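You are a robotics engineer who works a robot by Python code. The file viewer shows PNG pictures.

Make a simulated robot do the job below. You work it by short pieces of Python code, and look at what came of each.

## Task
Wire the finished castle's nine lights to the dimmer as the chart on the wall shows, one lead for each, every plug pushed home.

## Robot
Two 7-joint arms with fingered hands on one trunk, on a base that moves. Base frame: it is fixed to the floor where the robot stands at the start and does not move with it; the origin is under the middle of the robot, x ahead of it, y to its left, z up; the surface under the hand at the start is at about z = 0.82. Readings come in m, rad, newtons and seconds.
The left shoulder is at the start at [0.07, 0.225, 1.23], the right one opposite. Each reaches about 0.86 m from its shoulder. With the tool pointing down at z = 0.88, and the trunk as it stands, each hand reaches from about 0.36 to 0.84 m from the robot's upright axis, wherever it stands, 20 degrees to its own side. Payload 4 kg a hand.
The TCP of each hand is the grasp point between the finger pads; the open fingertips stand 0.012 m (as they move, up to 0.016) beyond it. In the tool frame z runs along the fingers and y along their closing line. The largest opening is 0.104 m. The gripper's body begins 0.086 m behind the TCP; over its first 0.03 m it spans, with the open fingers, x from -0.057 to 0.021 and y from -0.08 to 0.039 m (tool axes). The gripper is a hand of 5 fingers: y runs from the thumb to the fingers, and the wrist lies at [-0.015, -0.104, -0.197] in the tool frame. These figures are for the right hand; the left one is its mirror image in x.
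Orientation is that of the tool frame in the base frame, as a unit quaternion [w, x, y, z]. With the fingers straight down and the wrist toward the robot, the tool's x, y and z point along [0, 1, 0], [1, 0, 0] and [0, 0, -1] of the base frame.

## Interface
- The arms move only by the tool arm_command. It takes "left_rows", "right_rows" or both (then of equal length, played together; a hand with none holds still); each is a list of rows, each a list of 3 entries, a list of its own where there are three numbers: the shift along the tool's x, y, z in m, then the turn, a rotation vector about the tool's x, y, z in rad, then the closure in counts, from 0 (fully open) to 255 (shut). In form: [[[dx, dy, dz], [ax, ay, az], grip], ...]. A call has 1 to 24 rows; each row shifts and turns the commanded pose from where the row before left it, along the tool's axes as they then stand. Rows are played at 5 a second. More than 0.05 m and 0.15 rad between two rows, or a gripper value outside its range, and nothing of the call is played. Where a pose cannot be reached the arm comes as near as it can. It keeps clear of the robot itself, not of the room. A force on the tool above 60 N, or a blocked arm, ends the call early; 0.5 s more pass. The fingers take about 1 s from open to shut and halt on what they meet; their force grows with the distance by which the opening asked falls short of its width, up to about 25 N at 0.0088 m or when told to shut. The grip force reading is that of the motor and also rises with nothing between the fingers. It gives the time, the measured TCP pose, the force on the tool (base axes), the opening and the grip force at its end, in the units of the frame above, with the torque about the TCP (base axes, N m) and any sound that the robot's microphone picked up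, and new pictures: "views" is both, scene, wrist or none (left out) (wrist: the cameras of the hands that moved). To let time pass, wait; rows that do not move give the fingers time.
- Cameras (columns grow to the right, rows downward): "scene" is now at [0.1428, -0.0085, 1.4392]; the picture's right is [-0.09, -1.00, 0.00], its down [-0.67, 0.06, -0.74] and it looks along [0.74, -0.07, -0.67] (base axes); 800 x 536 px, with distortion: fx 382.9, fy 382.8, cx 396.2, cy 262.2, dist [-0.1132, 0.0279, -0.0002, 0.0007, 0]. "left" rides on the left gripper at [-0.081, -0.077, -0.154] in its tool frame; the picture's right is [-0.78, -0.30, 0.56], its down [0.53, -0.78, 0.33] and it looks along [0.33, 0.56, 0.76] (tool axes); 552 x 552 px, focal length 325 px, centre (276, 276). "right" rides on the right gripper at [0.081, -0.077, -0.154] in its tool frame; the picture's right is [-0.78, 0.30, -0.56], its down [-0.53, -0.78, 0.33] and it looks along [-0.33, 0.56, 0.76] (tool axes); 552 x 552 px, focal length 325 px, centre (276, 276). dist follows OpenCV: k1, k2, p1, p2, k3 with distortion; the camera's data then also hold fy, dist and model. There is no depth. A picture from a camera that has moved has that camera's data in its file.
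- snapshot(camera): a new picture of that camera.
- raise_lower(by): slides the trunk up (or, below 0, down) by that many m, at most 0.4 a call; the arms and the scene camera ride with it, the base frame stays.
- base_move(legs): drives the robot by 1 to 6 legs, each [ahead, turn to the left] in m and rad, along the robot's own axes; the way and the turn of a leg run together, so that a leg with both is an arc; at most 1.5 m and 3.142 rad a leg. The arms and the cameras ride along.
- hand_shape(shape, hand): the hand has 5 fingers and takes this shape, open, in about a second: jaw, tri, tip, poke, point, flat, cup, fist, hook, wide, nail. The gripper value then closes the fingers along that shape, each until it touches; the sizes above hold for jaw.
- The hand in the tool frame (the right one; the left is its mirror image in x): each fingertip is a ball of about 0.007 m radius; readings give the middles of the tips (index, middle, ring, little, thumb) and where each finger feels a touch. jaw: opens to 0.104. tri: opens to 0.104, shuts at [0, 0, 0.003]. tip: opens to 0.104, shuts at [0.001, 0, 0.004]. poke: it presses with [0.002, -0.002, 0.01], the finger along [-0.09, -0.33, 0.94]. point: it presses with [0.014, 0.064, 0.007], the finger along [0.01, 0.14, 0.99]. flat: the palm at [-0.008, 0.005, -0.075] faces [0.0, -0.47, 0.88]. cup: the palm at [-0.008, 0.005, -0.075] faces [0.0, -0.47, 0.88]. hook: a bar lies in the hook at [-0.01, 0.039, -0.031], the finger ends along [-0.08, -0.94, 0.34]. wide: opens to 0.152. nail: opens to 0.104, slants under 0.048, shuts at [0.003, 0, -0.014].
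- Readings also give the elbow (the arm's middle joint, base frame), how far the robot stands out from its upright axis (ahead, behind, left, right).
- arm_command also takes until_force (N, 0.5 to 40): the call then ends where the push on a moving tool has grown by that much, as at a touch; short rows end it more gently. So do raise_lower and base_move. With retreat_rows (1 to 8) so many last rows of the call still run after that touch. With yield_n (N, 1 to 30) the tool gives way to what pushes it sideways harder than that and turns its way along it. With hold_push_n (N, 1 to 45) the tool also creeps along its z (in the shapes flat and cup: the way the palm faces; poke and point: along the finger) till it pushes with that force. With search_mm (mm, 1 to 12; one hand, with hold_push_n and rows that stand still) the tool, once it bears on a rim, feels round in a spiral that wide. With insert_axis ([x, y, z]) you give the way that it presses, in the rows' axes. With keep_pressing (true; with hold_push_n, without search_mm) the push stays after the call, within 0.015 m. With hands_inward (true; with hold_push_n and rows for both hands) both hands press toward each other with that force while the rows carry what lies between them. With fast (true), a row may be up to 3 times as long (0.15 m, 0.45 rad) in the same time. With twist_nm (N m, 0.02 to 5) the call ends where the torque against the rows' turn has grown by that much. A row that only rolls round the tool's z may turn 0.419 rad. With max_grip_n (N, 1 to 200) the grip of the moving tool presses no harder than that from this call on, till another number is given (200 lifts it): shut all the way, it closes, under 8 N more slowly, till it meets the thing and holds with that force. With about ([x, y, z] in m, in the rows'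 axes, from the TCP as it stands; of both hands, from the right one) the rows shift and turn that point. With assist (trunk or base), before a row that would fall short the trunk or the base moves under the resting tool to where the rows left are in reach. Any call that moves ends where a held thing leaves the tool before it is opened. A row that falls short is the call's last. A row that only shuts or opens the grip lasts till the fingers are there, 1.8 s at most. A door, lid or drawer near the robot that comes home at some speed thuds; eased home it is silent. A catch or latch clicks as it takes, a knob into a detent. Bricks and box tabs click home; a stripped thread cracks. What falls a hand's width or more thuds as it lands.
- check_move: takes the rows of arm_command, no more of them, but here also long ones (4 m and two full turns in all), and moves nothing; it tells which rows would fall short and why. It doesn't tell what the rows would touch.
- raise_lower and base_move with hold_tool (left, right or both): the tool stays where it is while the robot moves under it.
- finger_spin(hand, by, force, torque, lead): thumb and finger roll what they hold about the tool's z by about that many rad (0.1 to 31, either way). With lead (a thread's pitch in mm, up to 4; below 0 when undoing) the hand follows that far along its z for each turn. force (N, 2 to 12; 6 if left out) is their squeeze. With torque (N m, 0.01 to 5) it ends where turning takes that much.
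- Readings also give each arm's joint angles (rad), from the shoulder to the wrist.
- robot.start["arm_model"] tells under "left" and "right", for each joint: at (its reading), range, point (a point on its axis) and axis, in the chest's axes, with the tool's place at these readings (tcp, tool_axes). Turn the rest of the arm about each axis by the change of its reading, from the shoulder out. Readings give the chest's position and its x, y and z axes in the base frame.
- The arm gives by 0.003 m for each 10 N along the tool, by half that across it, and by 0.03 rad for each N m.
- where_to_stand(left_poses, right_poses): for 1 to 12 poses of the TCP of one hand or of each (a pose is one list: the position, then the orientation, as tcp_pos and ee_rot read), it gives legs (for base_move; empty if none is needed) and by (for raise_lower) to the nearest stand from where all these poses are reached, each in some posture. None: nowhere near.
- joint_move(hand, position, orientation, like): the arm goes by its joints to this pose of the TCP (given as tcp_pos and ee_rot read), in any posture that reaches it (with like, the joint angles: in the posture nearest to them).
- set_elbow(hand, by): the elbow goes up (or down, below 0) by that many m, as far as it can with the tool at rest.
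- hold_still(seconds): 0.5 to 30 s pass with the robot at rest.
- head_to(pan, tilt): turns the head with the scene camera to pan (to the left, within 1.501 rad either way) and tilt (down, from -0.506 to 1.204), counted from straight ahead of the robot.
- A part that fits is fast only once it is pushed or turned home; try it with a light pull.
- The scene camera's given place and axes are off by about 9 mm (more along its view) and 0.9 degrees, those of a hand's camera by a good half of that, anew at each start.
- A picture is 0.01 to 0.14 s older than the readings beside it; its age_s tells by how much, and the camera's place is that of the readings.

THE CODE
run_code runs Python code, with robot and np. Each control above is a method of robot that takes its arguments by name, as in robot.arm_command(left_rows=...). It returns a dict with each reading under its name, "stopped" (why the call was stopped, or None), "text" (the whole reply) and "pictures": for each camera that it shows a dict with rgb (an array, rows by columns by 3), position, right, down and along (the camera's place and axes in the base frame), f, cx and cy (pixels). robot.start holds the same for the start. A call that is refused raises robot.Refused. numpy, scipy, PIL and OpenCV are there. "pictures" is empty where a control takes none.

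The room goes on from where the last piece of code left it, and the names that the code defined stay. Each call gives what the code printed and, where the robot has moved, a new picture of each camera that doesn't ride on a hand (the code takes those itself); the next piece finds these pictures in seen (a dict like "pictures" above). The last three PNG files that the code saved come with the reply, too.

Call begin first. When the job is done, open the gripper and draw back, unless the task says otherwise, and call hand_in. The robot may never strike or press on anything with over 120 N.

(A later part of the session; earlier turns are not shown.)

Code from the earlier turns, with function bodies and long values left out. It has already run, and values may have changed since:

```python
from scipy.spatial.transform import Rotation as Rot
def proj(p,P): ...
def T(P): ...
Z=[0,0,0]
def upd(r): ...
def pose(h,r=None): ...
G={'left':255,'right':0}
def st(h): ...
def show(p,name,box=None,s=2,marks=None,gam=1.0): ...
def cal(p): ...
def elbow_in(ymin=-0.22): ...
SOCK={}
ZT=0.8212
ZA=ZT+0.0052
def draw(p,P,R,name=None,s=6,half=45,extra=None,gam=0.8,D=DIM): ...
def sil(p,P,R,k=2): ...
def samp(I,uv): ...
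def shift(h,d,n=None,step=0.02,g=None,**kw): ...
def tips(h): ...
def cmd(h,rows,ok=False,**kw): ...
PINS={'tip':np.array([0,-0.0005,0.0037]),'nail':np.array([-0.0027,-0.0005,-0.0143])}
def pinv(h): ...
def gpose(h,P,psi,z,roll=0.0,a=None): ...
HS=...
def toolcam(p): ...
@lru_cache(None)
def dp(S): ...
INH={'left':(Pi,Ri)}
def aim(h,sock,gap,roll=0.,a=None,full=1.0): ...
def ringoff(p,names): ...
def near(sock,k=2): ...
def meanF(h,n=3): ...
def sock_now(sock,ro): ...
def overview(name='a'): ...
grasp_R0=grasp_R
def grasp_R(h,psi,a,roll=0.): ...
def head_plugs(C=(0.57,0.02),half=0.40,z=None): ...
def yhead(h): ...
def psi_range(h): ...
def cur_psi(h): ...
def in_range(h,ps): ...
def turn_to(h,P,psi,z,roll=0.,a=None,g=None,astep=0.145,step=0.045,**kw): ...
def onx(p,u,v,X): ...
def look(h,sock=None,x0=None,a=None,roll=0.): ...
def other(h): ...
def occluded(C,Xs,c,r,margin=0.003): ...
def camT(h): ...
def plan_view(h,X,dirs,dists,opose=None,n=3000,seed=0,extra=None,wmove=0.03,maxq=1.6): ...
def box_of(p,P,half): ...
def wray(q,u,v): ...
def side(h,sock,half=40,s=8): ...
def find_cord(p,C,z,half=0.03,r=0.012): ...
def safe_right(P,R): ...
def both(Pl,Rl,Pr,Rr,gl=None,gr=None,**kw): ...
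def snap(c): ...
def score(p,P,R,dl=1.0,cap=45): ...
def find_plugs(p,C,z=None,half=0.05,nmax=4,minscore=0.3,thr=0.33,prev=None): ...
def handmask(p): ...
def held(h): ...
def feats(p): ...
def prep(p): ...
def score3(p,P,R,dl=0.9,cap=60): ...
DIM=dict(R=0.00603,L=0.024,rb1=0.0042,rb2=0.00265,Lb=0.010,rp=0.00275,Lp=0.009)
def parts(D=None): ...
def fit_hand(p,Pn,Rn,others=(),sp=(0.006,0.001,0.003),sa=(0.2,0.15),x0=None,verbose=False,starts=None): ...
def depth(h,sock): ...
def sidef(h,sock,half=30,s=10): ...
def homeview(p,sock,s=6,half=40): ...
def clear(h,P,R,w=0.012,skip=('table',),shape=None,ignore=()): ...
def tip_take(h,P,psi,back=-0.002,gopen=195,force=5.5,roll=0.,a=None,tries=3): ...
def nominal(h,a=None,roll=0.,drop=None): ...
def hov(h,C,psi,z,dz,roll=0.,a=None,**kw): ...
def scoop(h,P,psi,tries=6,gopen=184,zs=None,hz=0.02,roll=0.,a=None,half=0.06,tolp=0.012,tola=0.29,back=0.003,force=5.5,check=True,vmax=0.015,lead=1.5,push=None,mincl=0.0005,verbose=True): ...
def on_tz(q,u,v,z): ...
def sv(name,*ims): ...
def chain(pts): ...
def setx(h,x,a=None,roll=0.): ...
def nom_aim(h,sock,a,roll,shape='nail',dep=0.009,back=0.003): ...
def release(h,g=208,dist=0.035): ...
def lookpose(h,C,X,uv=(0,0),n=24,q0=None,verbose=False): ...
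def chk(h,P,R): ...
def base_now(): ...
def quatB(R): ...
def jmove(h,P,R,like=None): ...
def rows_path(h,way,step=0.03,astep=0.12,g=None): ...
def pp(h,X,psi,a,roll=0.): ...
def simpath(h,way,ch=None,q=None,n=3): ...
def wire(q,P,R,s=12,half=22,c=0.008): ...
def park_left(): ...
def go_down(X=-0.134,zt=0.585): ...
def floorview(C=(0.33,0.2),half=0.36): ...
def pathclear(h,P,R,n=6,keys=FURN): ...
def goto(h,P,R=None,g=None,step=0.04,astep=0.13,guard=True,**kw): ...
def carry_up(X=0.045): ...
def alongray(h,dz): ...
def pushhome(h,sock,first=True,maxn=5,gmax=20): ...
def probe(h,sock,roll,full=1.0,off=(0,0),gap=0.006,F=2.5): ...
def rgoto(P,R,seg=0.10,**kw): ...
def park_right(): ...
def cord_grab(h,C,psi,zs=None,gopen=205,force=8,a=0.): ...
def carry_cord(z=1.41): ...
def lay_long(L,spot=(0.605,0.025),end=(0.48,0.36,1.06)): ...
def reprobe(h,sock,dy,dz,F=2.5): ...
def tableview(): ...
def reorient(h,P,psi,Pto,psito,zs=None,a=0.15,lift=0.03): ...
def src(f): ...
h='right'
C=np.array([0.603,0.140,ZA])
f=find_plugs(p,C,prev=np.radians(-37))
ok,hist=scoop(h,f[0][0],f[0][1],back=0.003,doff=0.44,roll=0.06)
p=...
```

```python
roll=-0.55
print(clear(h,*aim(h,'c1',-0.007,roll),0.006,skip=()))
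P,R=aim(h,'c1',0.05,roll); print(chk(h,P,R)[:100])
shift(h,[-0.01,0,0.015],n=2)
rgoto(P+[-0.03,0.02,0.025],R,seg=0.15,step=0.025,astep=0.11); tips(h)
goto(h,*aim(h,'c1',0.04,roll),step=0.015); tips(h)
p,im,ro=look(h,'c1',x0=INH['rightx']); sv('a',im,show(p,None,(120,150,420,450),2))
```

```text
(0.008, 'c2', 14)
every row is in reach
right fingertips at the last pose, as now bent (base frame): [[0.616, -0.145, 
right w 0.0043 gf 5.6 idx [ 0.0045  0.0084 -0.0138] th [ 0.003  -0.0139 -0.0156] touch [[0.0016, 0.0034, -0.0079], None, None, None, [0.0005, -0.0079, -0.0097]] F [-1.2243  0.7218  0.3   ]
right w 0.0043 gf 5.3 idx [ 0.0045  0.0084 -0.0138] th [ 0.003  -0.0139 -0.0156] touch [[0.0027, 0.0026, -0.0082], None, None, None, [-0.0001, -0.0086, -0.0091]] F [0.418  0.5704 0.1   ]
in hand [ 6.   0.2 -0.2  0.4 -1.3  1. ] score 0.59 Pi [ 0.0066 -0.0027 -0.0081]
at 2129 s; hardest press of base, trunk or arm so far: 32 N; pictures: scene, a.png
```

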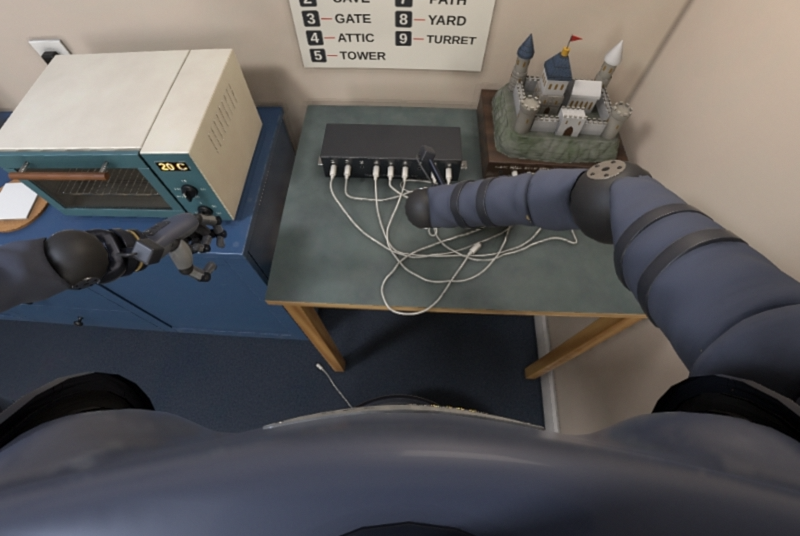

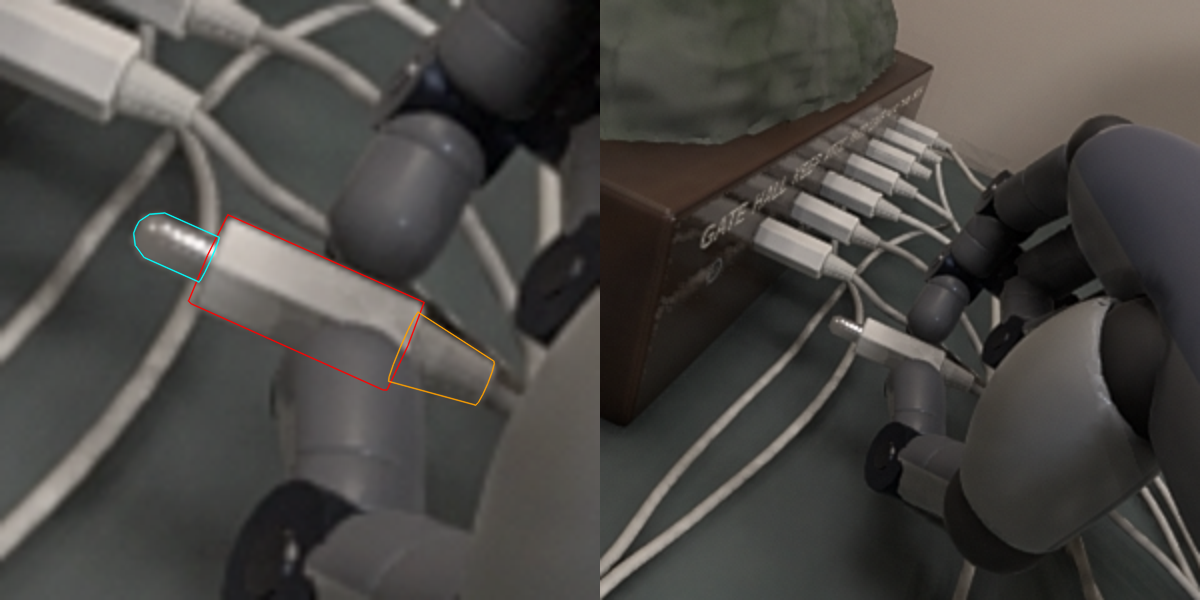

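```python
setx(h,[5.6,0.0,-0.9,0.4,-1.4,1.0])
d=probe(h,'c1',roll); tips(h)
```

```text
aimed [-7.6 -0.5 -1.4]
probe True [ 2.5  0.7 -0.4] [-0.6  0.5  0.1] 0.0042
right w 0.0042 gf 5.4 idx [ 0.0045  0.0084 -0.0138] th [ 0.003  -0.0139 -0.0156] touch [[0.0023, 0.0036, -0.0073], None, None, None, [-0.0009, -0.008, -0.0089]] F [-0.5856  0.5168  0.1   ]
at 2137 s; hardest press of base, trunk or arm so far: 32 N; pictures: scene, a.png
```

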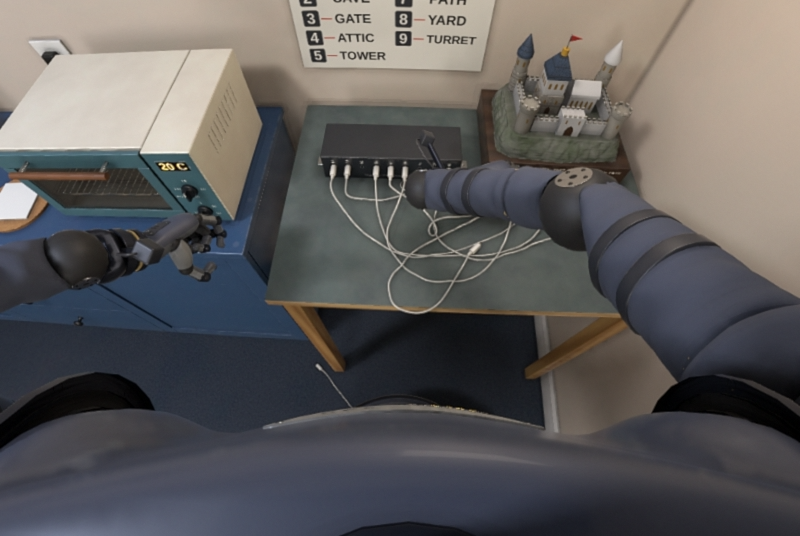

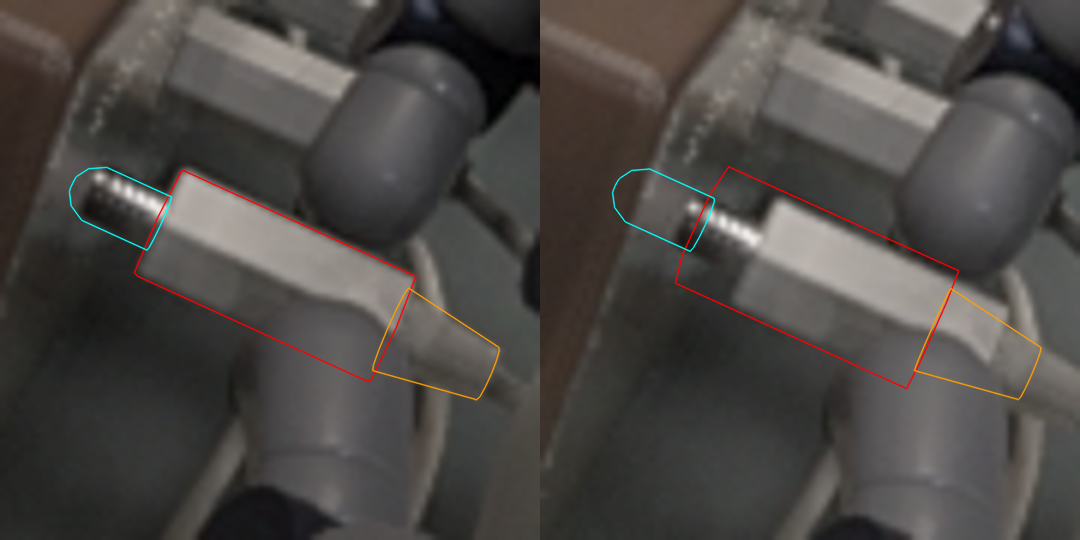

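```python
r=shift(h,[0.0052,-0.0003,0],n=7,until_force=6,max_grip_n=12,ok=True); print(bool(r['stopped']),r.get('heard'),depth(h,'c1').round(1),T(r[h+'_wrist_force']).round(1)); tips(h)
p=cal(snap(h)); q=toolcam(p); sv('a',draw(q,*INH[h],s=6,half=45),draw(p,SOCK['c1']-[0.012+0.0035,0,0],np.eye(3),s=6,half=45,gam=0.7))
```

```text
False None [ 4.1 -1.6 -2.2] [-5.1 -1.4  0. ]
right w 0.0035 gf 11.9 idx [ 0.0042  0.0083 -0.0112] th [ 0.002  -0.0131 -0.015 ] touch [[0.0017, 0.0031, -0.0084], None, None, None, [-0.001, -0.008, -0.0091]] F [-5.1466 -1.4007  0.    ]
at 2142 s; hardest press of base, trunk or arm so far: 32 N; pictures: scene, a.png
```

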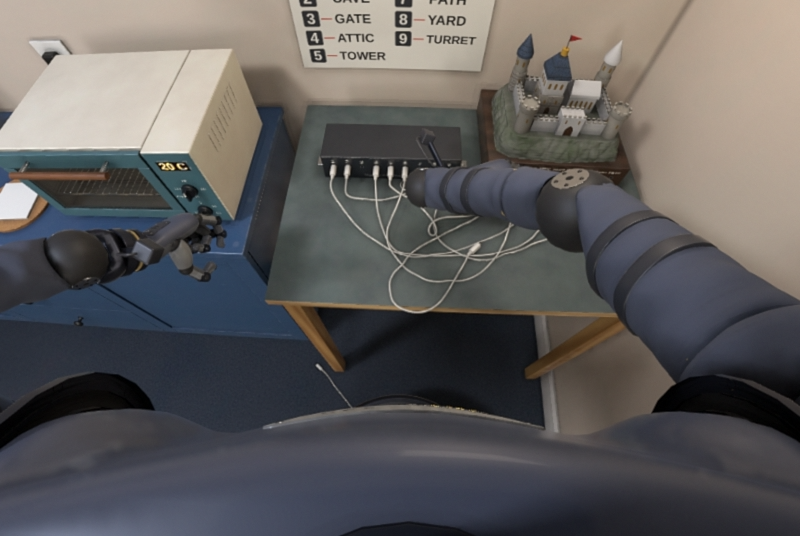

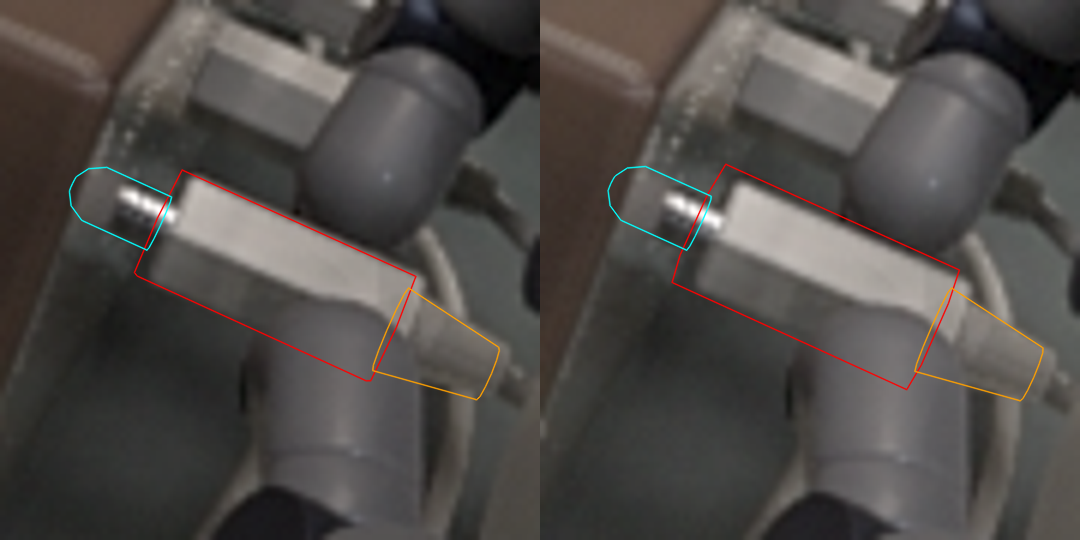

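```python
r=shift(h,[0.0035,0.0008,0.001],n=5,until_force=6,max_grip_n=16,ok=True); print(bool(r['stopped']),r.get('heard'),depth(h,'c1').round(1),T(r[h+'_wrist_force']).round(1)); tips(h)
p=cal(snap(h)); q=toolcam(p); sv('a',draw(q,*INH[h],s=6,half=45),draw(p,SOCK['c1']-[0.012+0.0035,0,0],np.eye(3),s=6,half=45,gam=0.7))
```

```text
False None [ 7.2  0.3 -1.1] [-7.3  0.8  1.3]
right w 0.0035 gf 16.1 idx [ 0.0034  0.008  -0.0137] th [ 0.0031 -0.0126 -0.0141] touch [[0.0029, 0.0024, -0.0087], None, None, None, [0.0019, -0.0084, -0.0095]] F [-7.3066  0.7957  1.3   ]
at 2147 s; hardest press of base, trunk or arm so far: 32 N; pictures: scene, a.png
```

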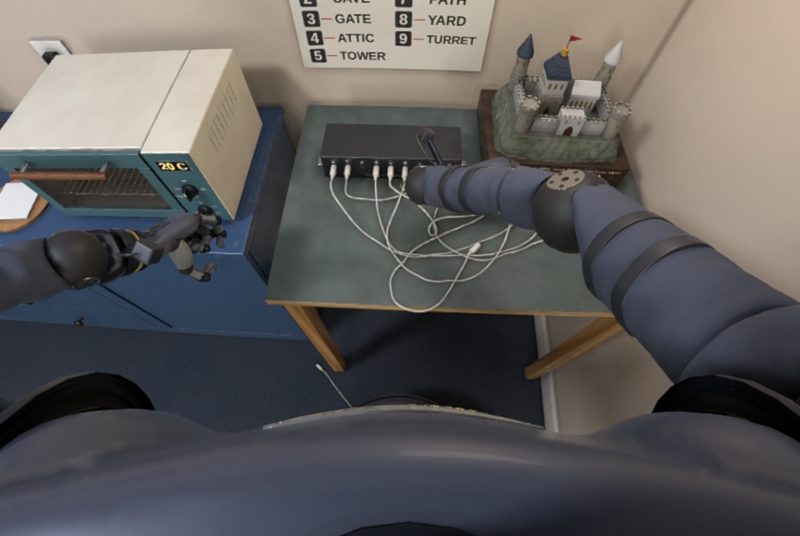

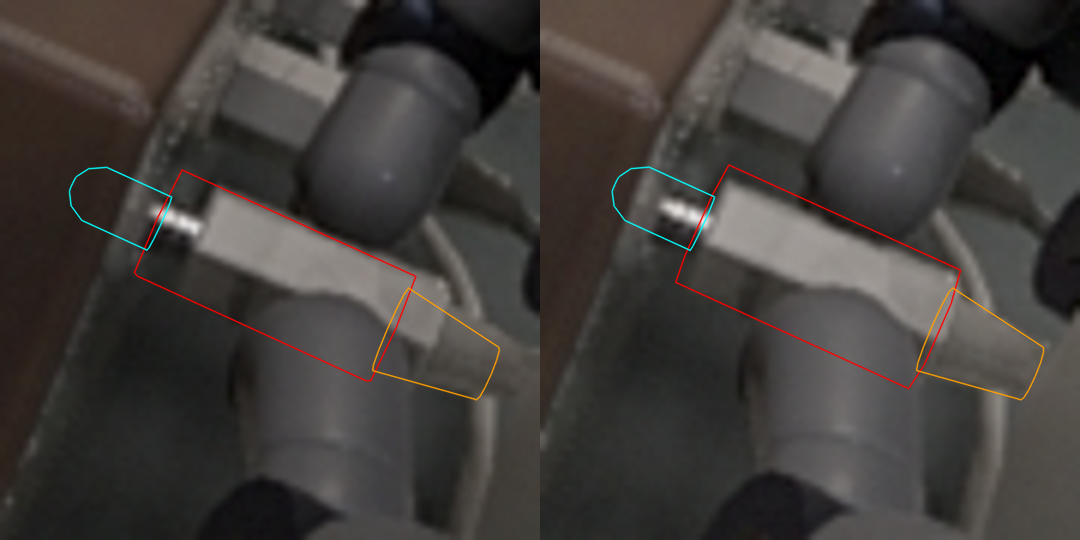

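```python
release(h,g=200,dist=0.03)
p=cal(snap(h)); PH=SOCK['c1']-[0.012+0.0038,0,0]
sv('a',draw(p,PH,np.eye(3),s=8,half=35,gam=0.7),show(p,None,None,1))
print(HS['tip']); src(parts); print(DIM); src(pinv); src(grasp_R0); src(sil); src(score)
```

```text
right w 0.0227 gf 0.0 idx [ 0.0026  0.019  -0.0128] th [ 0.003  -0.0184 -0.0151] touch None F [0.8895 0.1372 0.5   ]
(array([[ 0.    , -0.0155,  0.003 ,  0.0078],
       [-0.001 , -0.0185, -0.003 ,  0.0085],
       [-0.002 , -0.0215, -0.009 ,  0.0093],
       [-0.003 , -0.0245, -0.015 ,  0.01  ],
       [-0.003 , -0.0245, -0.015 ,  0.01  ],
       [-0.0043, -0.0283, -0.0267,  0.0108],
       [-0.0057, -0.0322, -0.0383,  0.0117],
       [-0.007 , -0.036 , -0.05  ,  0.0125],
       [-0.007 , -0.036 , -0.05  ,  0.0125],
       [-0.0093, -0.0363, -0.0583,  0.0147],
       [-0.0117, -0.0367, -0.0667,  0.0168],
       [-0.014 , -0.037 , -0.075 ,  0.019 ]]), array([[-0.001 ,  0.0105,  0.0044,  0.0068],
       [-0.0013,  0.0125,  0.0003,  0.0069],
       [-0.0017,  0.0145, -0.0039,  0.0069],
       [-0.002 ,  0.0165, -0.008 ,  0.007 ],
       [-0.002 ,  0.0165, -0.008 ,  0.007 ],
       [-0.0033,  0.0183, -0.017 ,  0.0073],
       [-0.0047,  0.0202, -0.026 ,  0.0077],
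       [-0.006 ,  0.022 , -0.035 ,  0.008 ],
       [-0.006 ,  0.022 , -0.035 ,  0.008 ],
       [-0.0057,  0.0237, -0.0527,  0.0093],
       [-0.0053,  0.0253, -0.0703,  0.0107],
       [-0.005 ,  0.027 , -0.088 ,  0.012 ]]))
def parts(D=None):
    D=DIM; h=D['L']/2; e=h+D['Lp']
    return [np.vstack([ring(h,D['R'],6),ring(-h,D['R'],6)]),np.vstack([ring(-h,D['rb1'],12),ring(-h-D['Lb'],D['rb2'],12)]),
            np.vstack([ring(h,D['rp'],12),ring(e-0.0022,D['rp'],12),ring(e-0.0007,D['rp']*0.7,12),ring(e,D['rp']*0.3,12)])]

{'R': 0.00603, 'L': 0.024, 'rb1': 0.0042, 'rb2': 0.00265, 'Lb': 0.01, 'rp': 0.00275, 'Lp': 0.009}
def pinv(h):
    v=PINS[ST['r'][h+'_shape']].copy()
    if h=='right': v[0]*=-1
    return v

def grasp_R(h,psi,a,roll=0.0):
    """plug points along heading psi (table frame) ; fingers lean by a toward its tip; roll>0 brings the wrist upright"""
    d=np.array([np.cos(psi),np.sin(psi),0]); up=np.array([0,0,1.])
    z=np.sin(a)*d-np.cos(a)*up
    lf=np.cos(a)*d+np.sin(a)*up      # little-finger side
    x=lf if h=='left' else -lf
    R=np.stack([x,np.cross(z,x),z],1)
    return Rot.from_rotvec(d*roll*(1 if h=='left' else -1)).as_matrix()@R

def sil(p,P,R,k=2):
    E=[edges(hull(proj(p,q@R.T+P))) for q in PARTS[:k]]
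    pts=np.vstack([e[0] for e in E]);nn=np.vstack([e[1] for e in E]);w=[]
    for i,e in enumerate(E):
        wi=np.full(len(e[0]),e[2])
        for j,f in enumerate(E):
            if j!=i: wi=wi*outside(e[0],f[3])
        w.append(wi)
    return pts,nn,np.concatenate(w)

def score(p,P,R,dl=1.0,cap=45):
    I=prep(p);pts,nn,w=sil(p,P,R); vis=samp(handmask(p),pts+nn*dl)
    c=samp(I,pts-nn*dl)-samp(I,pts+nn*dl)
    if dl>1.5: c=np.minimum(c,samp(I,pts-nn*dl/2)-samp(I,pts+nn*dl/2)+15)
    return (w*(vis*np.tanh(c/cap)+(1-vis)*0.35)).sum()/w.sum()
at 2153 s; hardest press of base, trunk or arm so far: 32 N; pictures: scene, a.png
```

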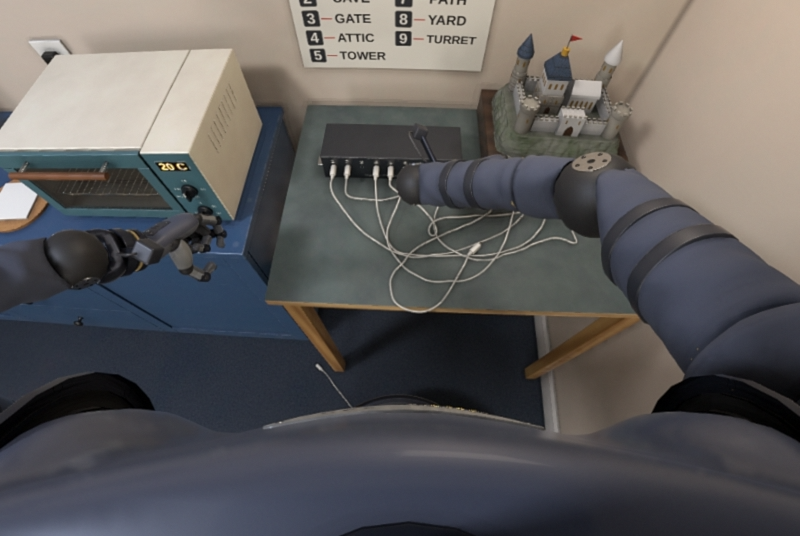

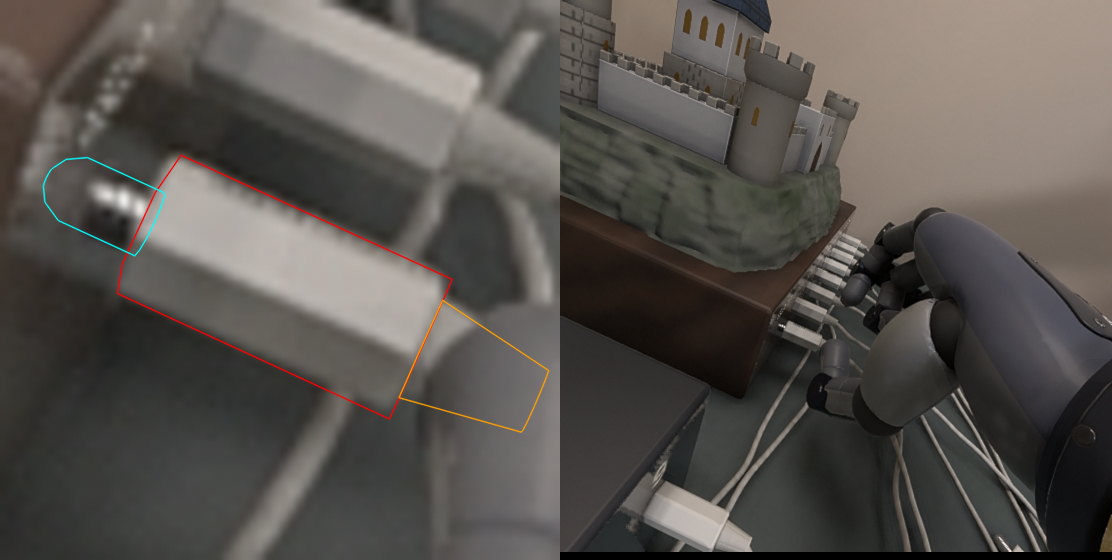

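```python
def spinprof(p,C,n=61):
    """intensity against the angle round the plug's axis (angle from +Y towards +Z), on a cylinder of r 5.7 mm"""
    I=np.asarray(p['rgb'],np.float32).mean(2); v=p['position']-C; a0=np.arctan2(v[2],v[1])
    t=np.array([0,-np.sin(a0),np.cos(a0)]); s=np.linspace(-0.0075,0.0075,n); xs=np.linspace(-0.009,0.004,14)
    pr=np.array([samp(I,proj(p,C+np.array([0,np.cos(a0),np.sin(a0)])*0.004+t*si+xs[:,None]*[1,0,0])).mean() for si in s])
    return np.degrees(a0),s,pr
def showprof(p,C):
    a0,s,pr=spinprof(p,C); g=np.gradient(pr); print('view angle',round(a0))
    for i in range(2,len(s)-2):
        if abs(g[i])>=abs(g[i-1]) and abs(g[i])>abs(g[i+1]) and abs(g[i])>1.5:
            print('  edge at %.2f mm, step %.1f -> angle %.0f (mod60 %.0f)'%(s[i]*1e3,g[i],a0+np.degrees(np.arcsin(np.clip(s[i]/0.00603,-1,1))),(a0+np.degrees(np.arcsin(np.clip(s[i]/0.00603,-1,1))))%60))
    print(pr.round().astype(int))
showprof(p,PH)
shift(h,[-0.01,0,0.02],n=2)
upd(robot.hand_shape(shape='tip',hand='right')); G[h]=0; print(PINS); cmd(h,[[Z,Z,190]],max_grip_n=5.5); tips(h)
R=grasp_R(h,0.006,0.3,0.); P=PH+[-0.004,0,0.035]-R@pinv(h); print(clear(h,P,R,0.026,skip=()))
goto(h,P,R,step=0.02); p2=cal(snap(h)); showprof(p2,PH)
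sv('a',draw(p2,PH,np.eye(3),s=8,half=35,gam=0.7),show(p2,None,None,1))
```

```text
view angle 37
  edge at -5.50 mm, step 7.5 -> angle -29 (mod60 31)
  edge at -1.00 mm, step 20.2 -> angle 27 (mod60 27)
  edge at 5.75 mm, step -17.8 -> angle 109 (mod60 49)
[ 31  30  30  30  30  30  32  36  43  51  57  61  63  63  62  62  62  61  61  60  60  59  58  59  64  76  95 117 135 146 152 154 153 153 152 152 152 153 153
 153 153 153 153 154 154 154 153 149 141 131 117 104  90  72  54  40  33  30  31  32  33]
{'tip': array([ 0.    , -0.0005,  0.0037]), 'nail': array([-0.0027, -0.0005, -0.0143])}
right w 0.0296 gf 0.0 idx [0.0014 0.0205 0.0032] th [ 0.0004 -0.0199  0.0031] touch None F [ 0.0305 -0.1977  1.3   ]
(0.0143, 'base', 12)
view angle 70
  edge at -5.00 mm, step 6.9 -> angle 14 (mod60 14)
  edge at -3.00 mm, step 6.0 -> angle 40 (mod60 40)
  edge at -0.25 mm, step 3.8 -> angle 67 (mod60 7)
  edge at 1.50 mm, step 5.5 -> angle 84 (mod60 24)
  edge at 3.25 mm, step -4.8 -> angle 102 (mod60 42)
  edge at 6.75 mm, step -19.8 -> angle 160 (mod60 40)
[ 49  49  50  49  49  49  48  49  52  57  63  70  75  79  81  84  88  93  99 105 110 114 117 119 120 122 123 124 127 130 134 137 140 142 146 150 156 161 165
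 167 166 165 161 156 151 148 147 146 147 147 148 149 150 150 148 141 127 108  88  71  60]
at 2162 s; hardest press of base, trunk or arm so far: 32 N; pictures: scene, a.png
```

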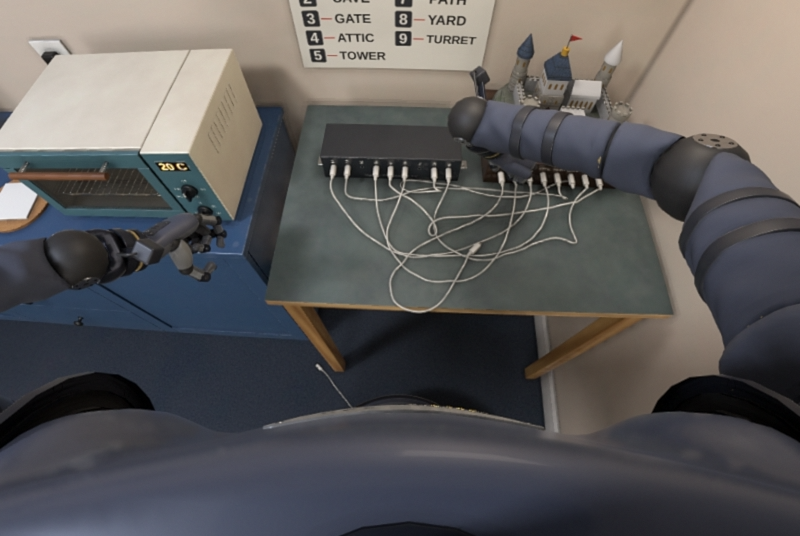

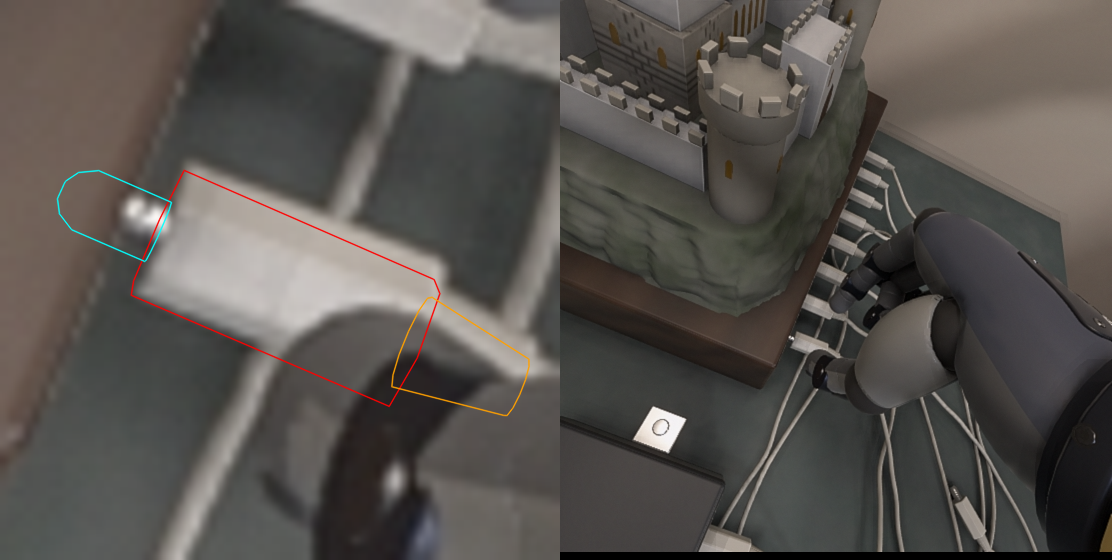

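```python
elbow_in(-0.2); st(h)
def tippose(C,a,roll,back=0.003,dy=-0.002):
    R=grasp_R(h,0.006,a,roll); v=np.array([0.0005,dy,0.0037]); return C-[back,0,0]-R@v,R
for a in (0.1,0.2,0.3,0.4,0.5,0.6):
    print(a,[(round(ro_,2),clear(h,*tippose(SOCK['d7']-[0.012,0,0],a,ro_,0.004),0.0085,skip=())) for ro_ in (0,0.1,0.2,0.3)])
print([(a,clear(h,*tippose(PH,a,0,0.004),0.022,skip=())) for a in (0.2,0.3,0.4,0.5)])
for a in (0.3,0.4,0.5):
    print(a,chk(h,*tippose(SOCK['d7']-[0.012,0,0],a,0.1,0.004))[:120].split('\n')[0])
```

```text
right P [ 0.6818 -0.0442  0.8995] F [ 0.1519  0.327  -0.4   ] w 0.0259 gf 0.1 elb [ 0.4273 -0.1611  1.1923] q [1.173, 0.361, -1.665, 1.197, 0.719, -1.639, 2.702] t 2161.9
0.1 [(0, (0.003, 'd6', 1)), (0.1, (0.0034, 'd8', 15)), (0.2, (0.0016, 'd8', 15)), (0.3, (-0.0, 'd8', 15))]
0.2 [(0, (0.003, 'd6', 1)), (0.1, (0.0034, 'd8', 15)), (0.2, (0.0016, 'd8', 15)), (0.3, (-0.0, 'd8', 15))]
0.3 [(0, (0.0029, 'd6', 2)), (0.1, (0.0033, 'd8', 15)), (0.2, (0.0015, 'd8', 15)), (0.3, (-0.0001, 'd8', 15))]
0.4 [(0, (0.0027, 'd6', 2)), (0.1, (0.0032, 'd8', 15)), (0.2, (0.0014, 'd8', 15)), (0.3, (-0.0001, 'd8', 15))]
0.5 [(0, (0.0024, 'd6', 2)), (0.1, (0.003, 'd8', 15)), (0.2, (0.0013, 'd8', 15)), (0.3, (-0.0002, 'd8', 15))]
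0.6 [(0, (0.0021, 'd6', 2)), (0.1, (0.0027, 'd8', 15)), (0.2, (0.0011, 'd8', 15)), (0.3, (-0.0003, 'd8', 15))]
[(0.2, (-0.0008, 'c2', 13)), (0.3, (-0.0008, 'c2', 13)), (0.4, (-0.0008, 'c2', 13)), (0.5, (-0.0008, 'c2', 13))]
0.3 every row is in reach
0.4 every row is in reach
0.5 every row is in reach
at 2166 s; hardest press of base, trunk or arm so far: 32 N; pictures: scene
```

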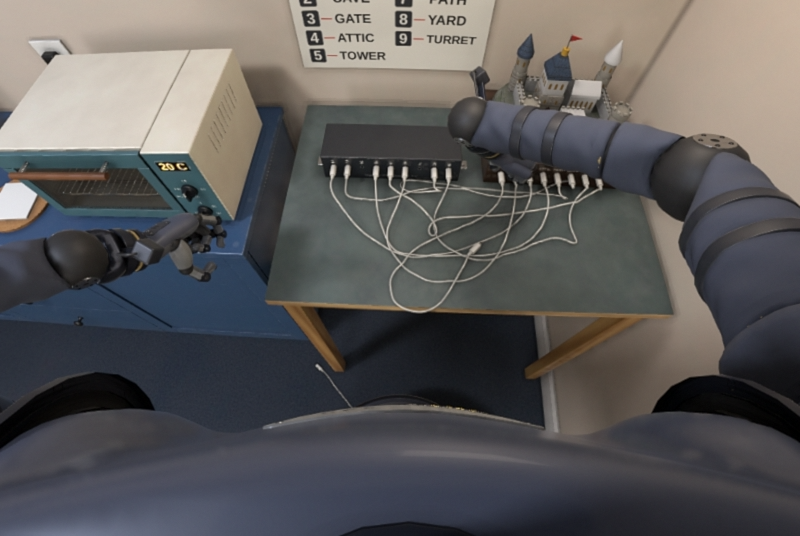

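```python
PH2=PH+[0,-0.0008,-0.0005]
Pg,Rg=tippose(PH2,0.4,0.0,0.004,dy=-0.001)
goto(h,Pg-Rg[:,2]*0.02,Rg,g=209,step=0.01); tips(h)
r=goto(h,Pg,Rg,step=0.005,until_force=3); print(r['stopped']); 
P1,R1=pose(h); print('err',((P1-Pg)*1e3).round(1)); 
if np.linalg.norm(P1-Pg)>0.001: shift(h,0.8*(Pg-P1),n=1); P1,R1=pose(h); print('err',((P1-Pg)*1e3).round(1))
tips(h); p=cal(snap(h)); a1=draw(p,PH2,np.eye(3),s=6,half=45,gam=0.7)
cmd(h,[[Z,Z,255]],max_grip_n=5.5); tips(h)
p=cal(snap(h)); sv('a',a1,draw(p,PH2,np.eye(3),s=6,half=45,gam=0.7))
```

```text
right w 0.0174 gf 0.0 idx [0.0009 0.0155 0.0036] th [ 0.0006 -0.0174  0.0035] touch None F [-0.2891  0.5625  0.1   ]
None
err [-0.8 -0.4  2.3]
err [ 0.4 -0.6  0.8]
right w 0.0177 gf 0.1 idx [0.0003 0.0156 0.0045] th [ 0.0006 -0.0174  0.0035] touch [[-0.0013, 0.0236, 0.0024], None, None, None, None] F [-0.1067  0.6918  1.5   ]
right w 0.0061 gf 5.4 idx [0.0009 0.0094 0.0037] th [-0.0001 -0.0126  0.0025] touch [[0.0006, 0.0046, 0.0042], None, None, None, [-0.0001, -0.0062, 0.0031]] F [-0.5399  0.2203  0.    ]
at 2173 s; hardest press of base, trunk or arm so far: 32 N; pictures: scene, a.png
```

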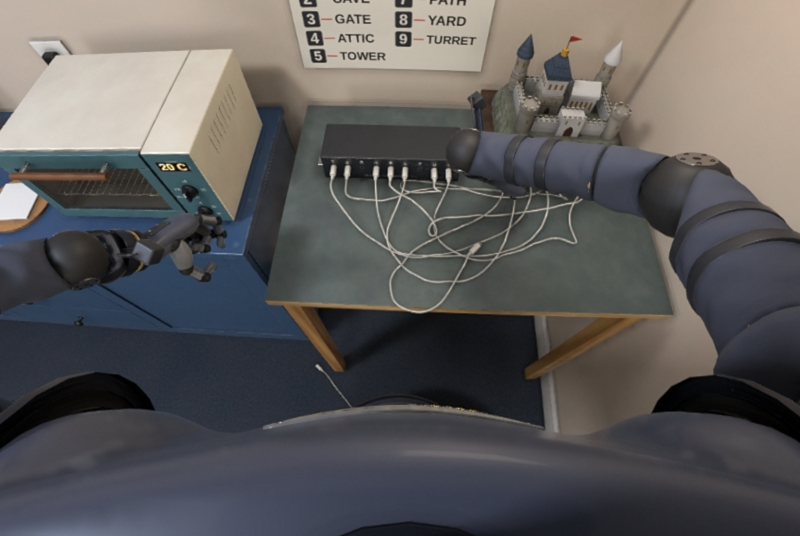

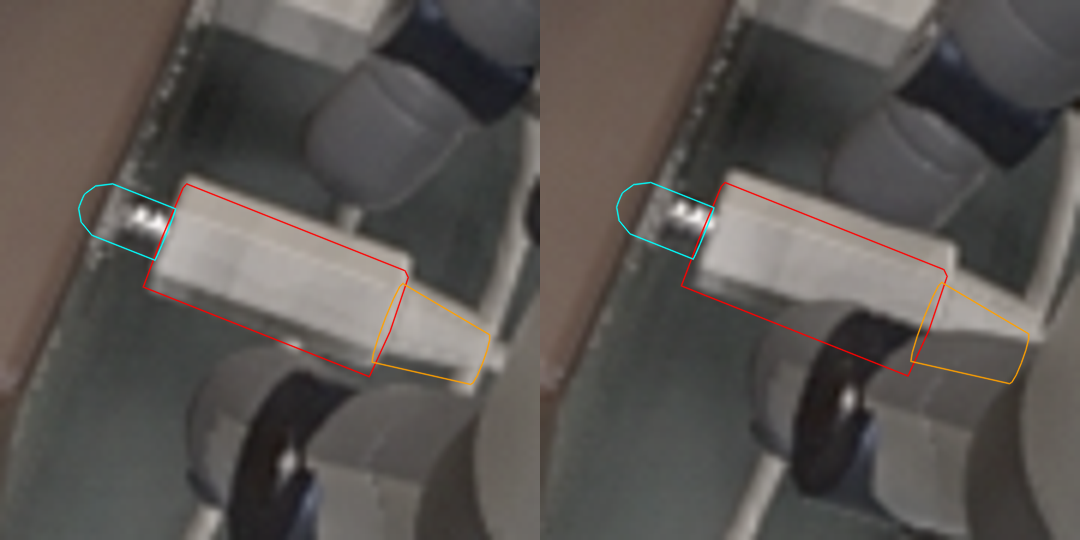

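```python
shift(h,[0,0.0007,0],n=1,max_grip_n=10); cmd(h,[[Z,Z,255]]*2,max_grip_n=10); tips(h)
r=shift(h,[-0.006,0,0],n=6,ok=True); print(r['stopped'],r.get('heard')); tips(h)
p=cal(snap(h)); sv('a',draw(p,PH2,np.eye(3),s=6,half=45,gam=0.7))
```

```text
right w 0.0044 gf 9.9 idx [0.0009 0.0097 0.0033] th [ 0.0001 -0.0121  0.0034] touch [[0.0013, 0.0048, 0.0045], None, None, None, [0.0007, -0.0057, 0.0041]] F [-0.4184  0.7449 -0.4   ]
None None
right w 0.0044 gf 10.3 idx [0.0009 0.0097 0.0033] th [ 0.0001 -0.0121  0.0034] touch [[0.0015, 0.0043, 0.0041], None, None, None, [0.0, -0.0059, 0.0047]] F [ 0.1367  0.4258 -0.6   ]
at 2180 s; hardest press of base, trunk or arm so far: 32 N; pictures: scene, a.png
```

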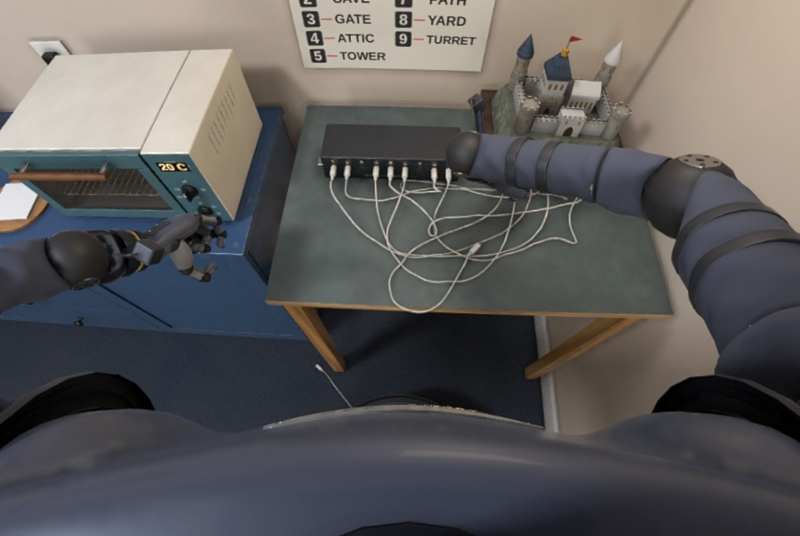

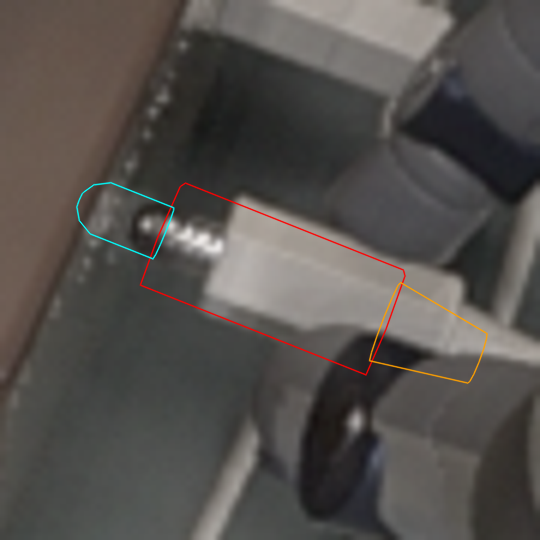

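```python
P1,R1=pose(h); Cw=SOCK['c1']+[-0.0218,0,0]; INH_sock=(R1.T@(Cw-P1),R1.T@Rot.from_rotvec([0,0,0.006]).as_matrix()); print(INH_sock[0],INH_sock[1][:,0])
shift(h,[-0.025,0,0.0],n=4); shift(h,[-0.015,0.01,0.02],n=2); tips(h)
p,im,ro=look(h,None,a=0.4); print(INH[h][0],INH[h][1][:,0]); q=toolcam(p)
tipS=INH_sock[0]+INH_sock[1][:,0]*0.021; tipV=INH[h][0]+INH[h][1][:,0]*0.021; print('tip sock',tipS*1e3,'tip vis',tipV*1e3)
sv('a',im,draw(q,*INH_sock,s=5,half=60))
```

```text
[ 0.004  -0.0013  0.0045] [0.9195 0.0033 0.3932]
right w 0.0049 gf 9.9 idx [0.0009 0.0097 0.0033] th [ 0.0011 -0.0109  0.0029] touch [[0.0009, 0.0058, 0.0038], None, None, None, [-0.0002, -0.0063, 0.0043]] F [-0.175   0.4789 -0.1   ]
in hand [ 3.2  0.3  2.5 -1.2  1.5  3.6] score 0.61 Pi [ 0.0031 -0.0006  0.0045]
[ 0.0031 -0.0006  0.0045] [ 0.9401 -0.0769  0.3322]
tip sock [23.3167 -1.2285 12.7936] tip vis [22.8515 -2.2524 11.4639]
at 2185 s; hardest press of base, trunk or arm so far: 32 N; pictures: scene, a.png
```

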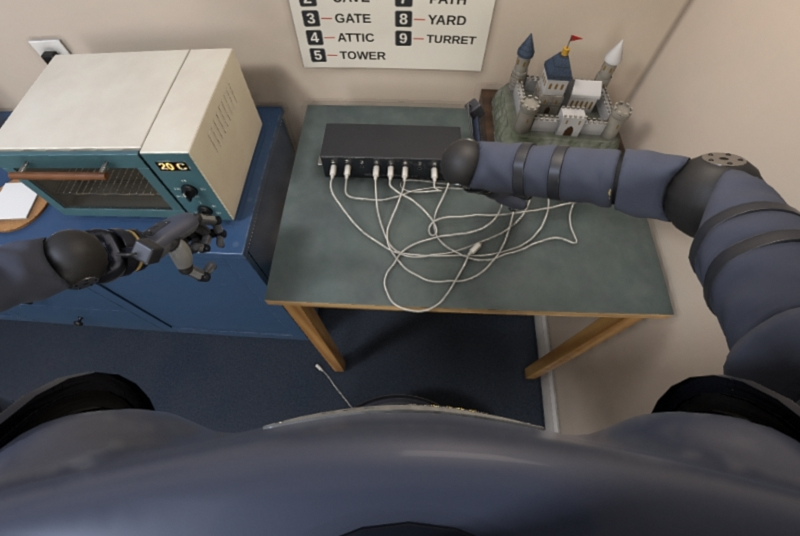

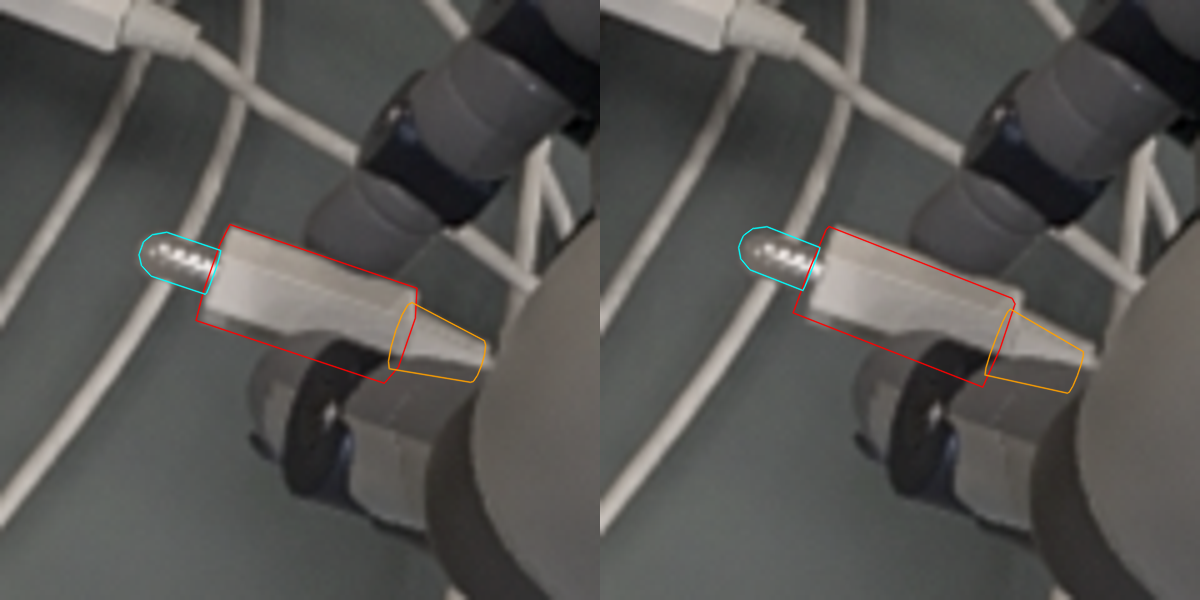

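```python
setx(h,[3.2,0.3,2.5,-0.4,1.5,3.6],a=0.4); print(INH[h][0],INH[h][1][:,0])
roll=0.06
for ro_ in (0,0.06,0.12): print(ro_,clear(h,*aim(h,'d7',-0.0095,ro_,a=0.4),0.0075,skip=()))
P,R=aim(h,'d7',0.045,roll,a=0.4); print(chk(h,P,R)[:80])
rgoto(P+[0,0,0.018],R,seg=0.2,step=0.02,astep=0.1); tips(h)
goto(h,*aim(h,'d7',0.035,roll,a=0.4),step=0.01); tips(h)
x0=INH['rightx'].copy(); p,im,ro=look(h,'d7',x0=x0,a=0.4); sv('a',im,show(p,None,(120,150,420,450),2))
```

```text
[ 0.0031 -0.0006  0.0045] [ 0.9261 -0.0749  0.3698]
0 (0.0017, 'd6', 2)
0.06 (0.0025, 'd6', 1)
0.12 (0.0033, 'd6', 1)
every row is in reach
right fingertips at the last pose, as now bent (base frame
right w 0.0049 gf 10.0 idx [0.0009 0.0097 0.0033] th [ 0.0008 -0.0115  0.0028] touch [[0.0, 0.005, 0.0038], None, None, None, [0.0, -0.0061, 0.0037]] F [-0.6766 -0.2055  0.4   ]
right w 0.0048 gf 9.7 idx [0.0016 0.01   0.0044] th [ 0.0008 -0.0115  0.0028] touch [[0.0013, 0.0042, 0.0046], None, None, None, [-0.0001, -0.0061, 0.0041]] F [-0.4484 -0.3727  0.2   ]
in hand [3.6 0.1 1.8 1.  0.9 4. ] score 0.59 Pi [ 0.0032 -0.0005  0.0053]
at 2193 s; hardest press of base, trunk or arm so far: 32 N; pictures: scene, a.png
```

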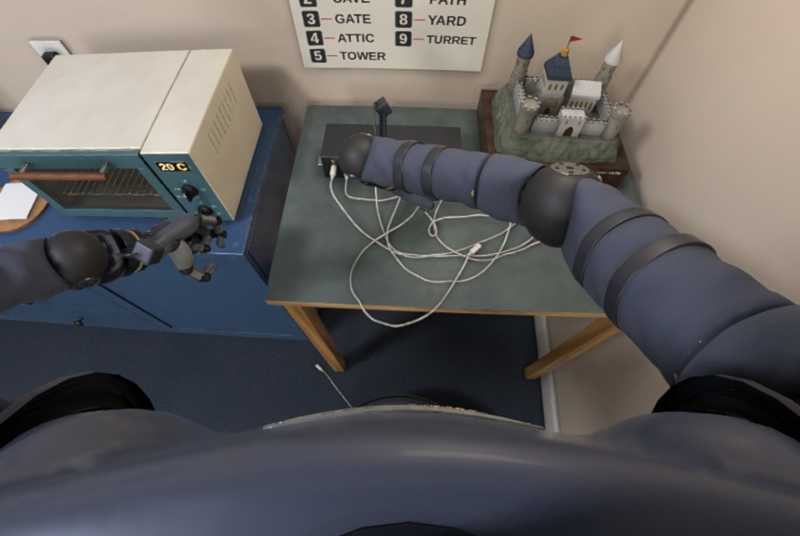

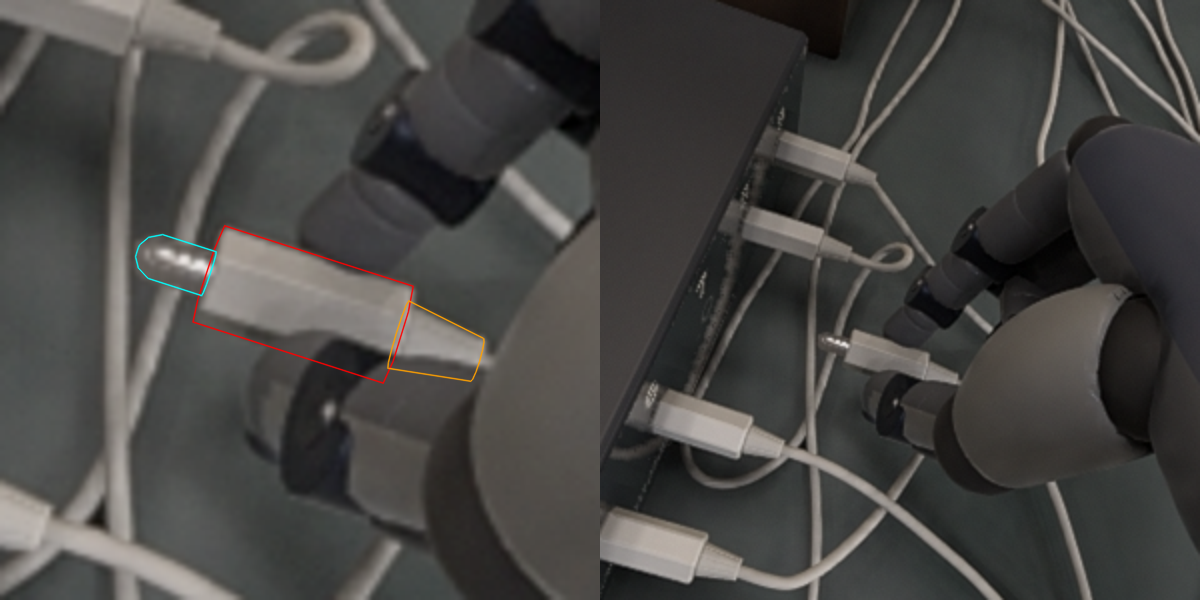

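```python
setx(h,[3.3,0.2,2.3,-0.1,1.3,3.8],a=0.4); roll=0.1
r=goto(h,*aim(h,'d7',0.012,roll),step=0.006,until_force=2.5); print(r['stopped']); tips(h)
d=probe(h,'d7',roll); tips(h)
```

```text
None
right w 0.0048 gf 9.9 idx [0.0016 0.01   0.0044] th [ 0.0011 -0.0118  0.0032] touch [[0.0014, 0.0052, 0.0041], None, None, None, [0.0006, -0.0062, 0.0037]] F [-0.0836 -0.1141 -1.2   ]
aimed [-5.2 -0.2  0. ]
probe True [ 1.5 -0.1  0. ] [-0.5 -0.4  0.4] 0.0048
right w 0.0048 gf 9.6 idx [0.0016 0.01   0.0044] th [ 0.0001 -0.012   0.0035] touch [[0.0002, 0.0054, 0.0038], None, None, None, [0.0007, -0.0057, 0.0049]] F [-0.5473 -0.3879  0.4   ]
at 2201 s; hardest press of base, trunk or arm so far: 32 N; pictures: scene, a.png
```

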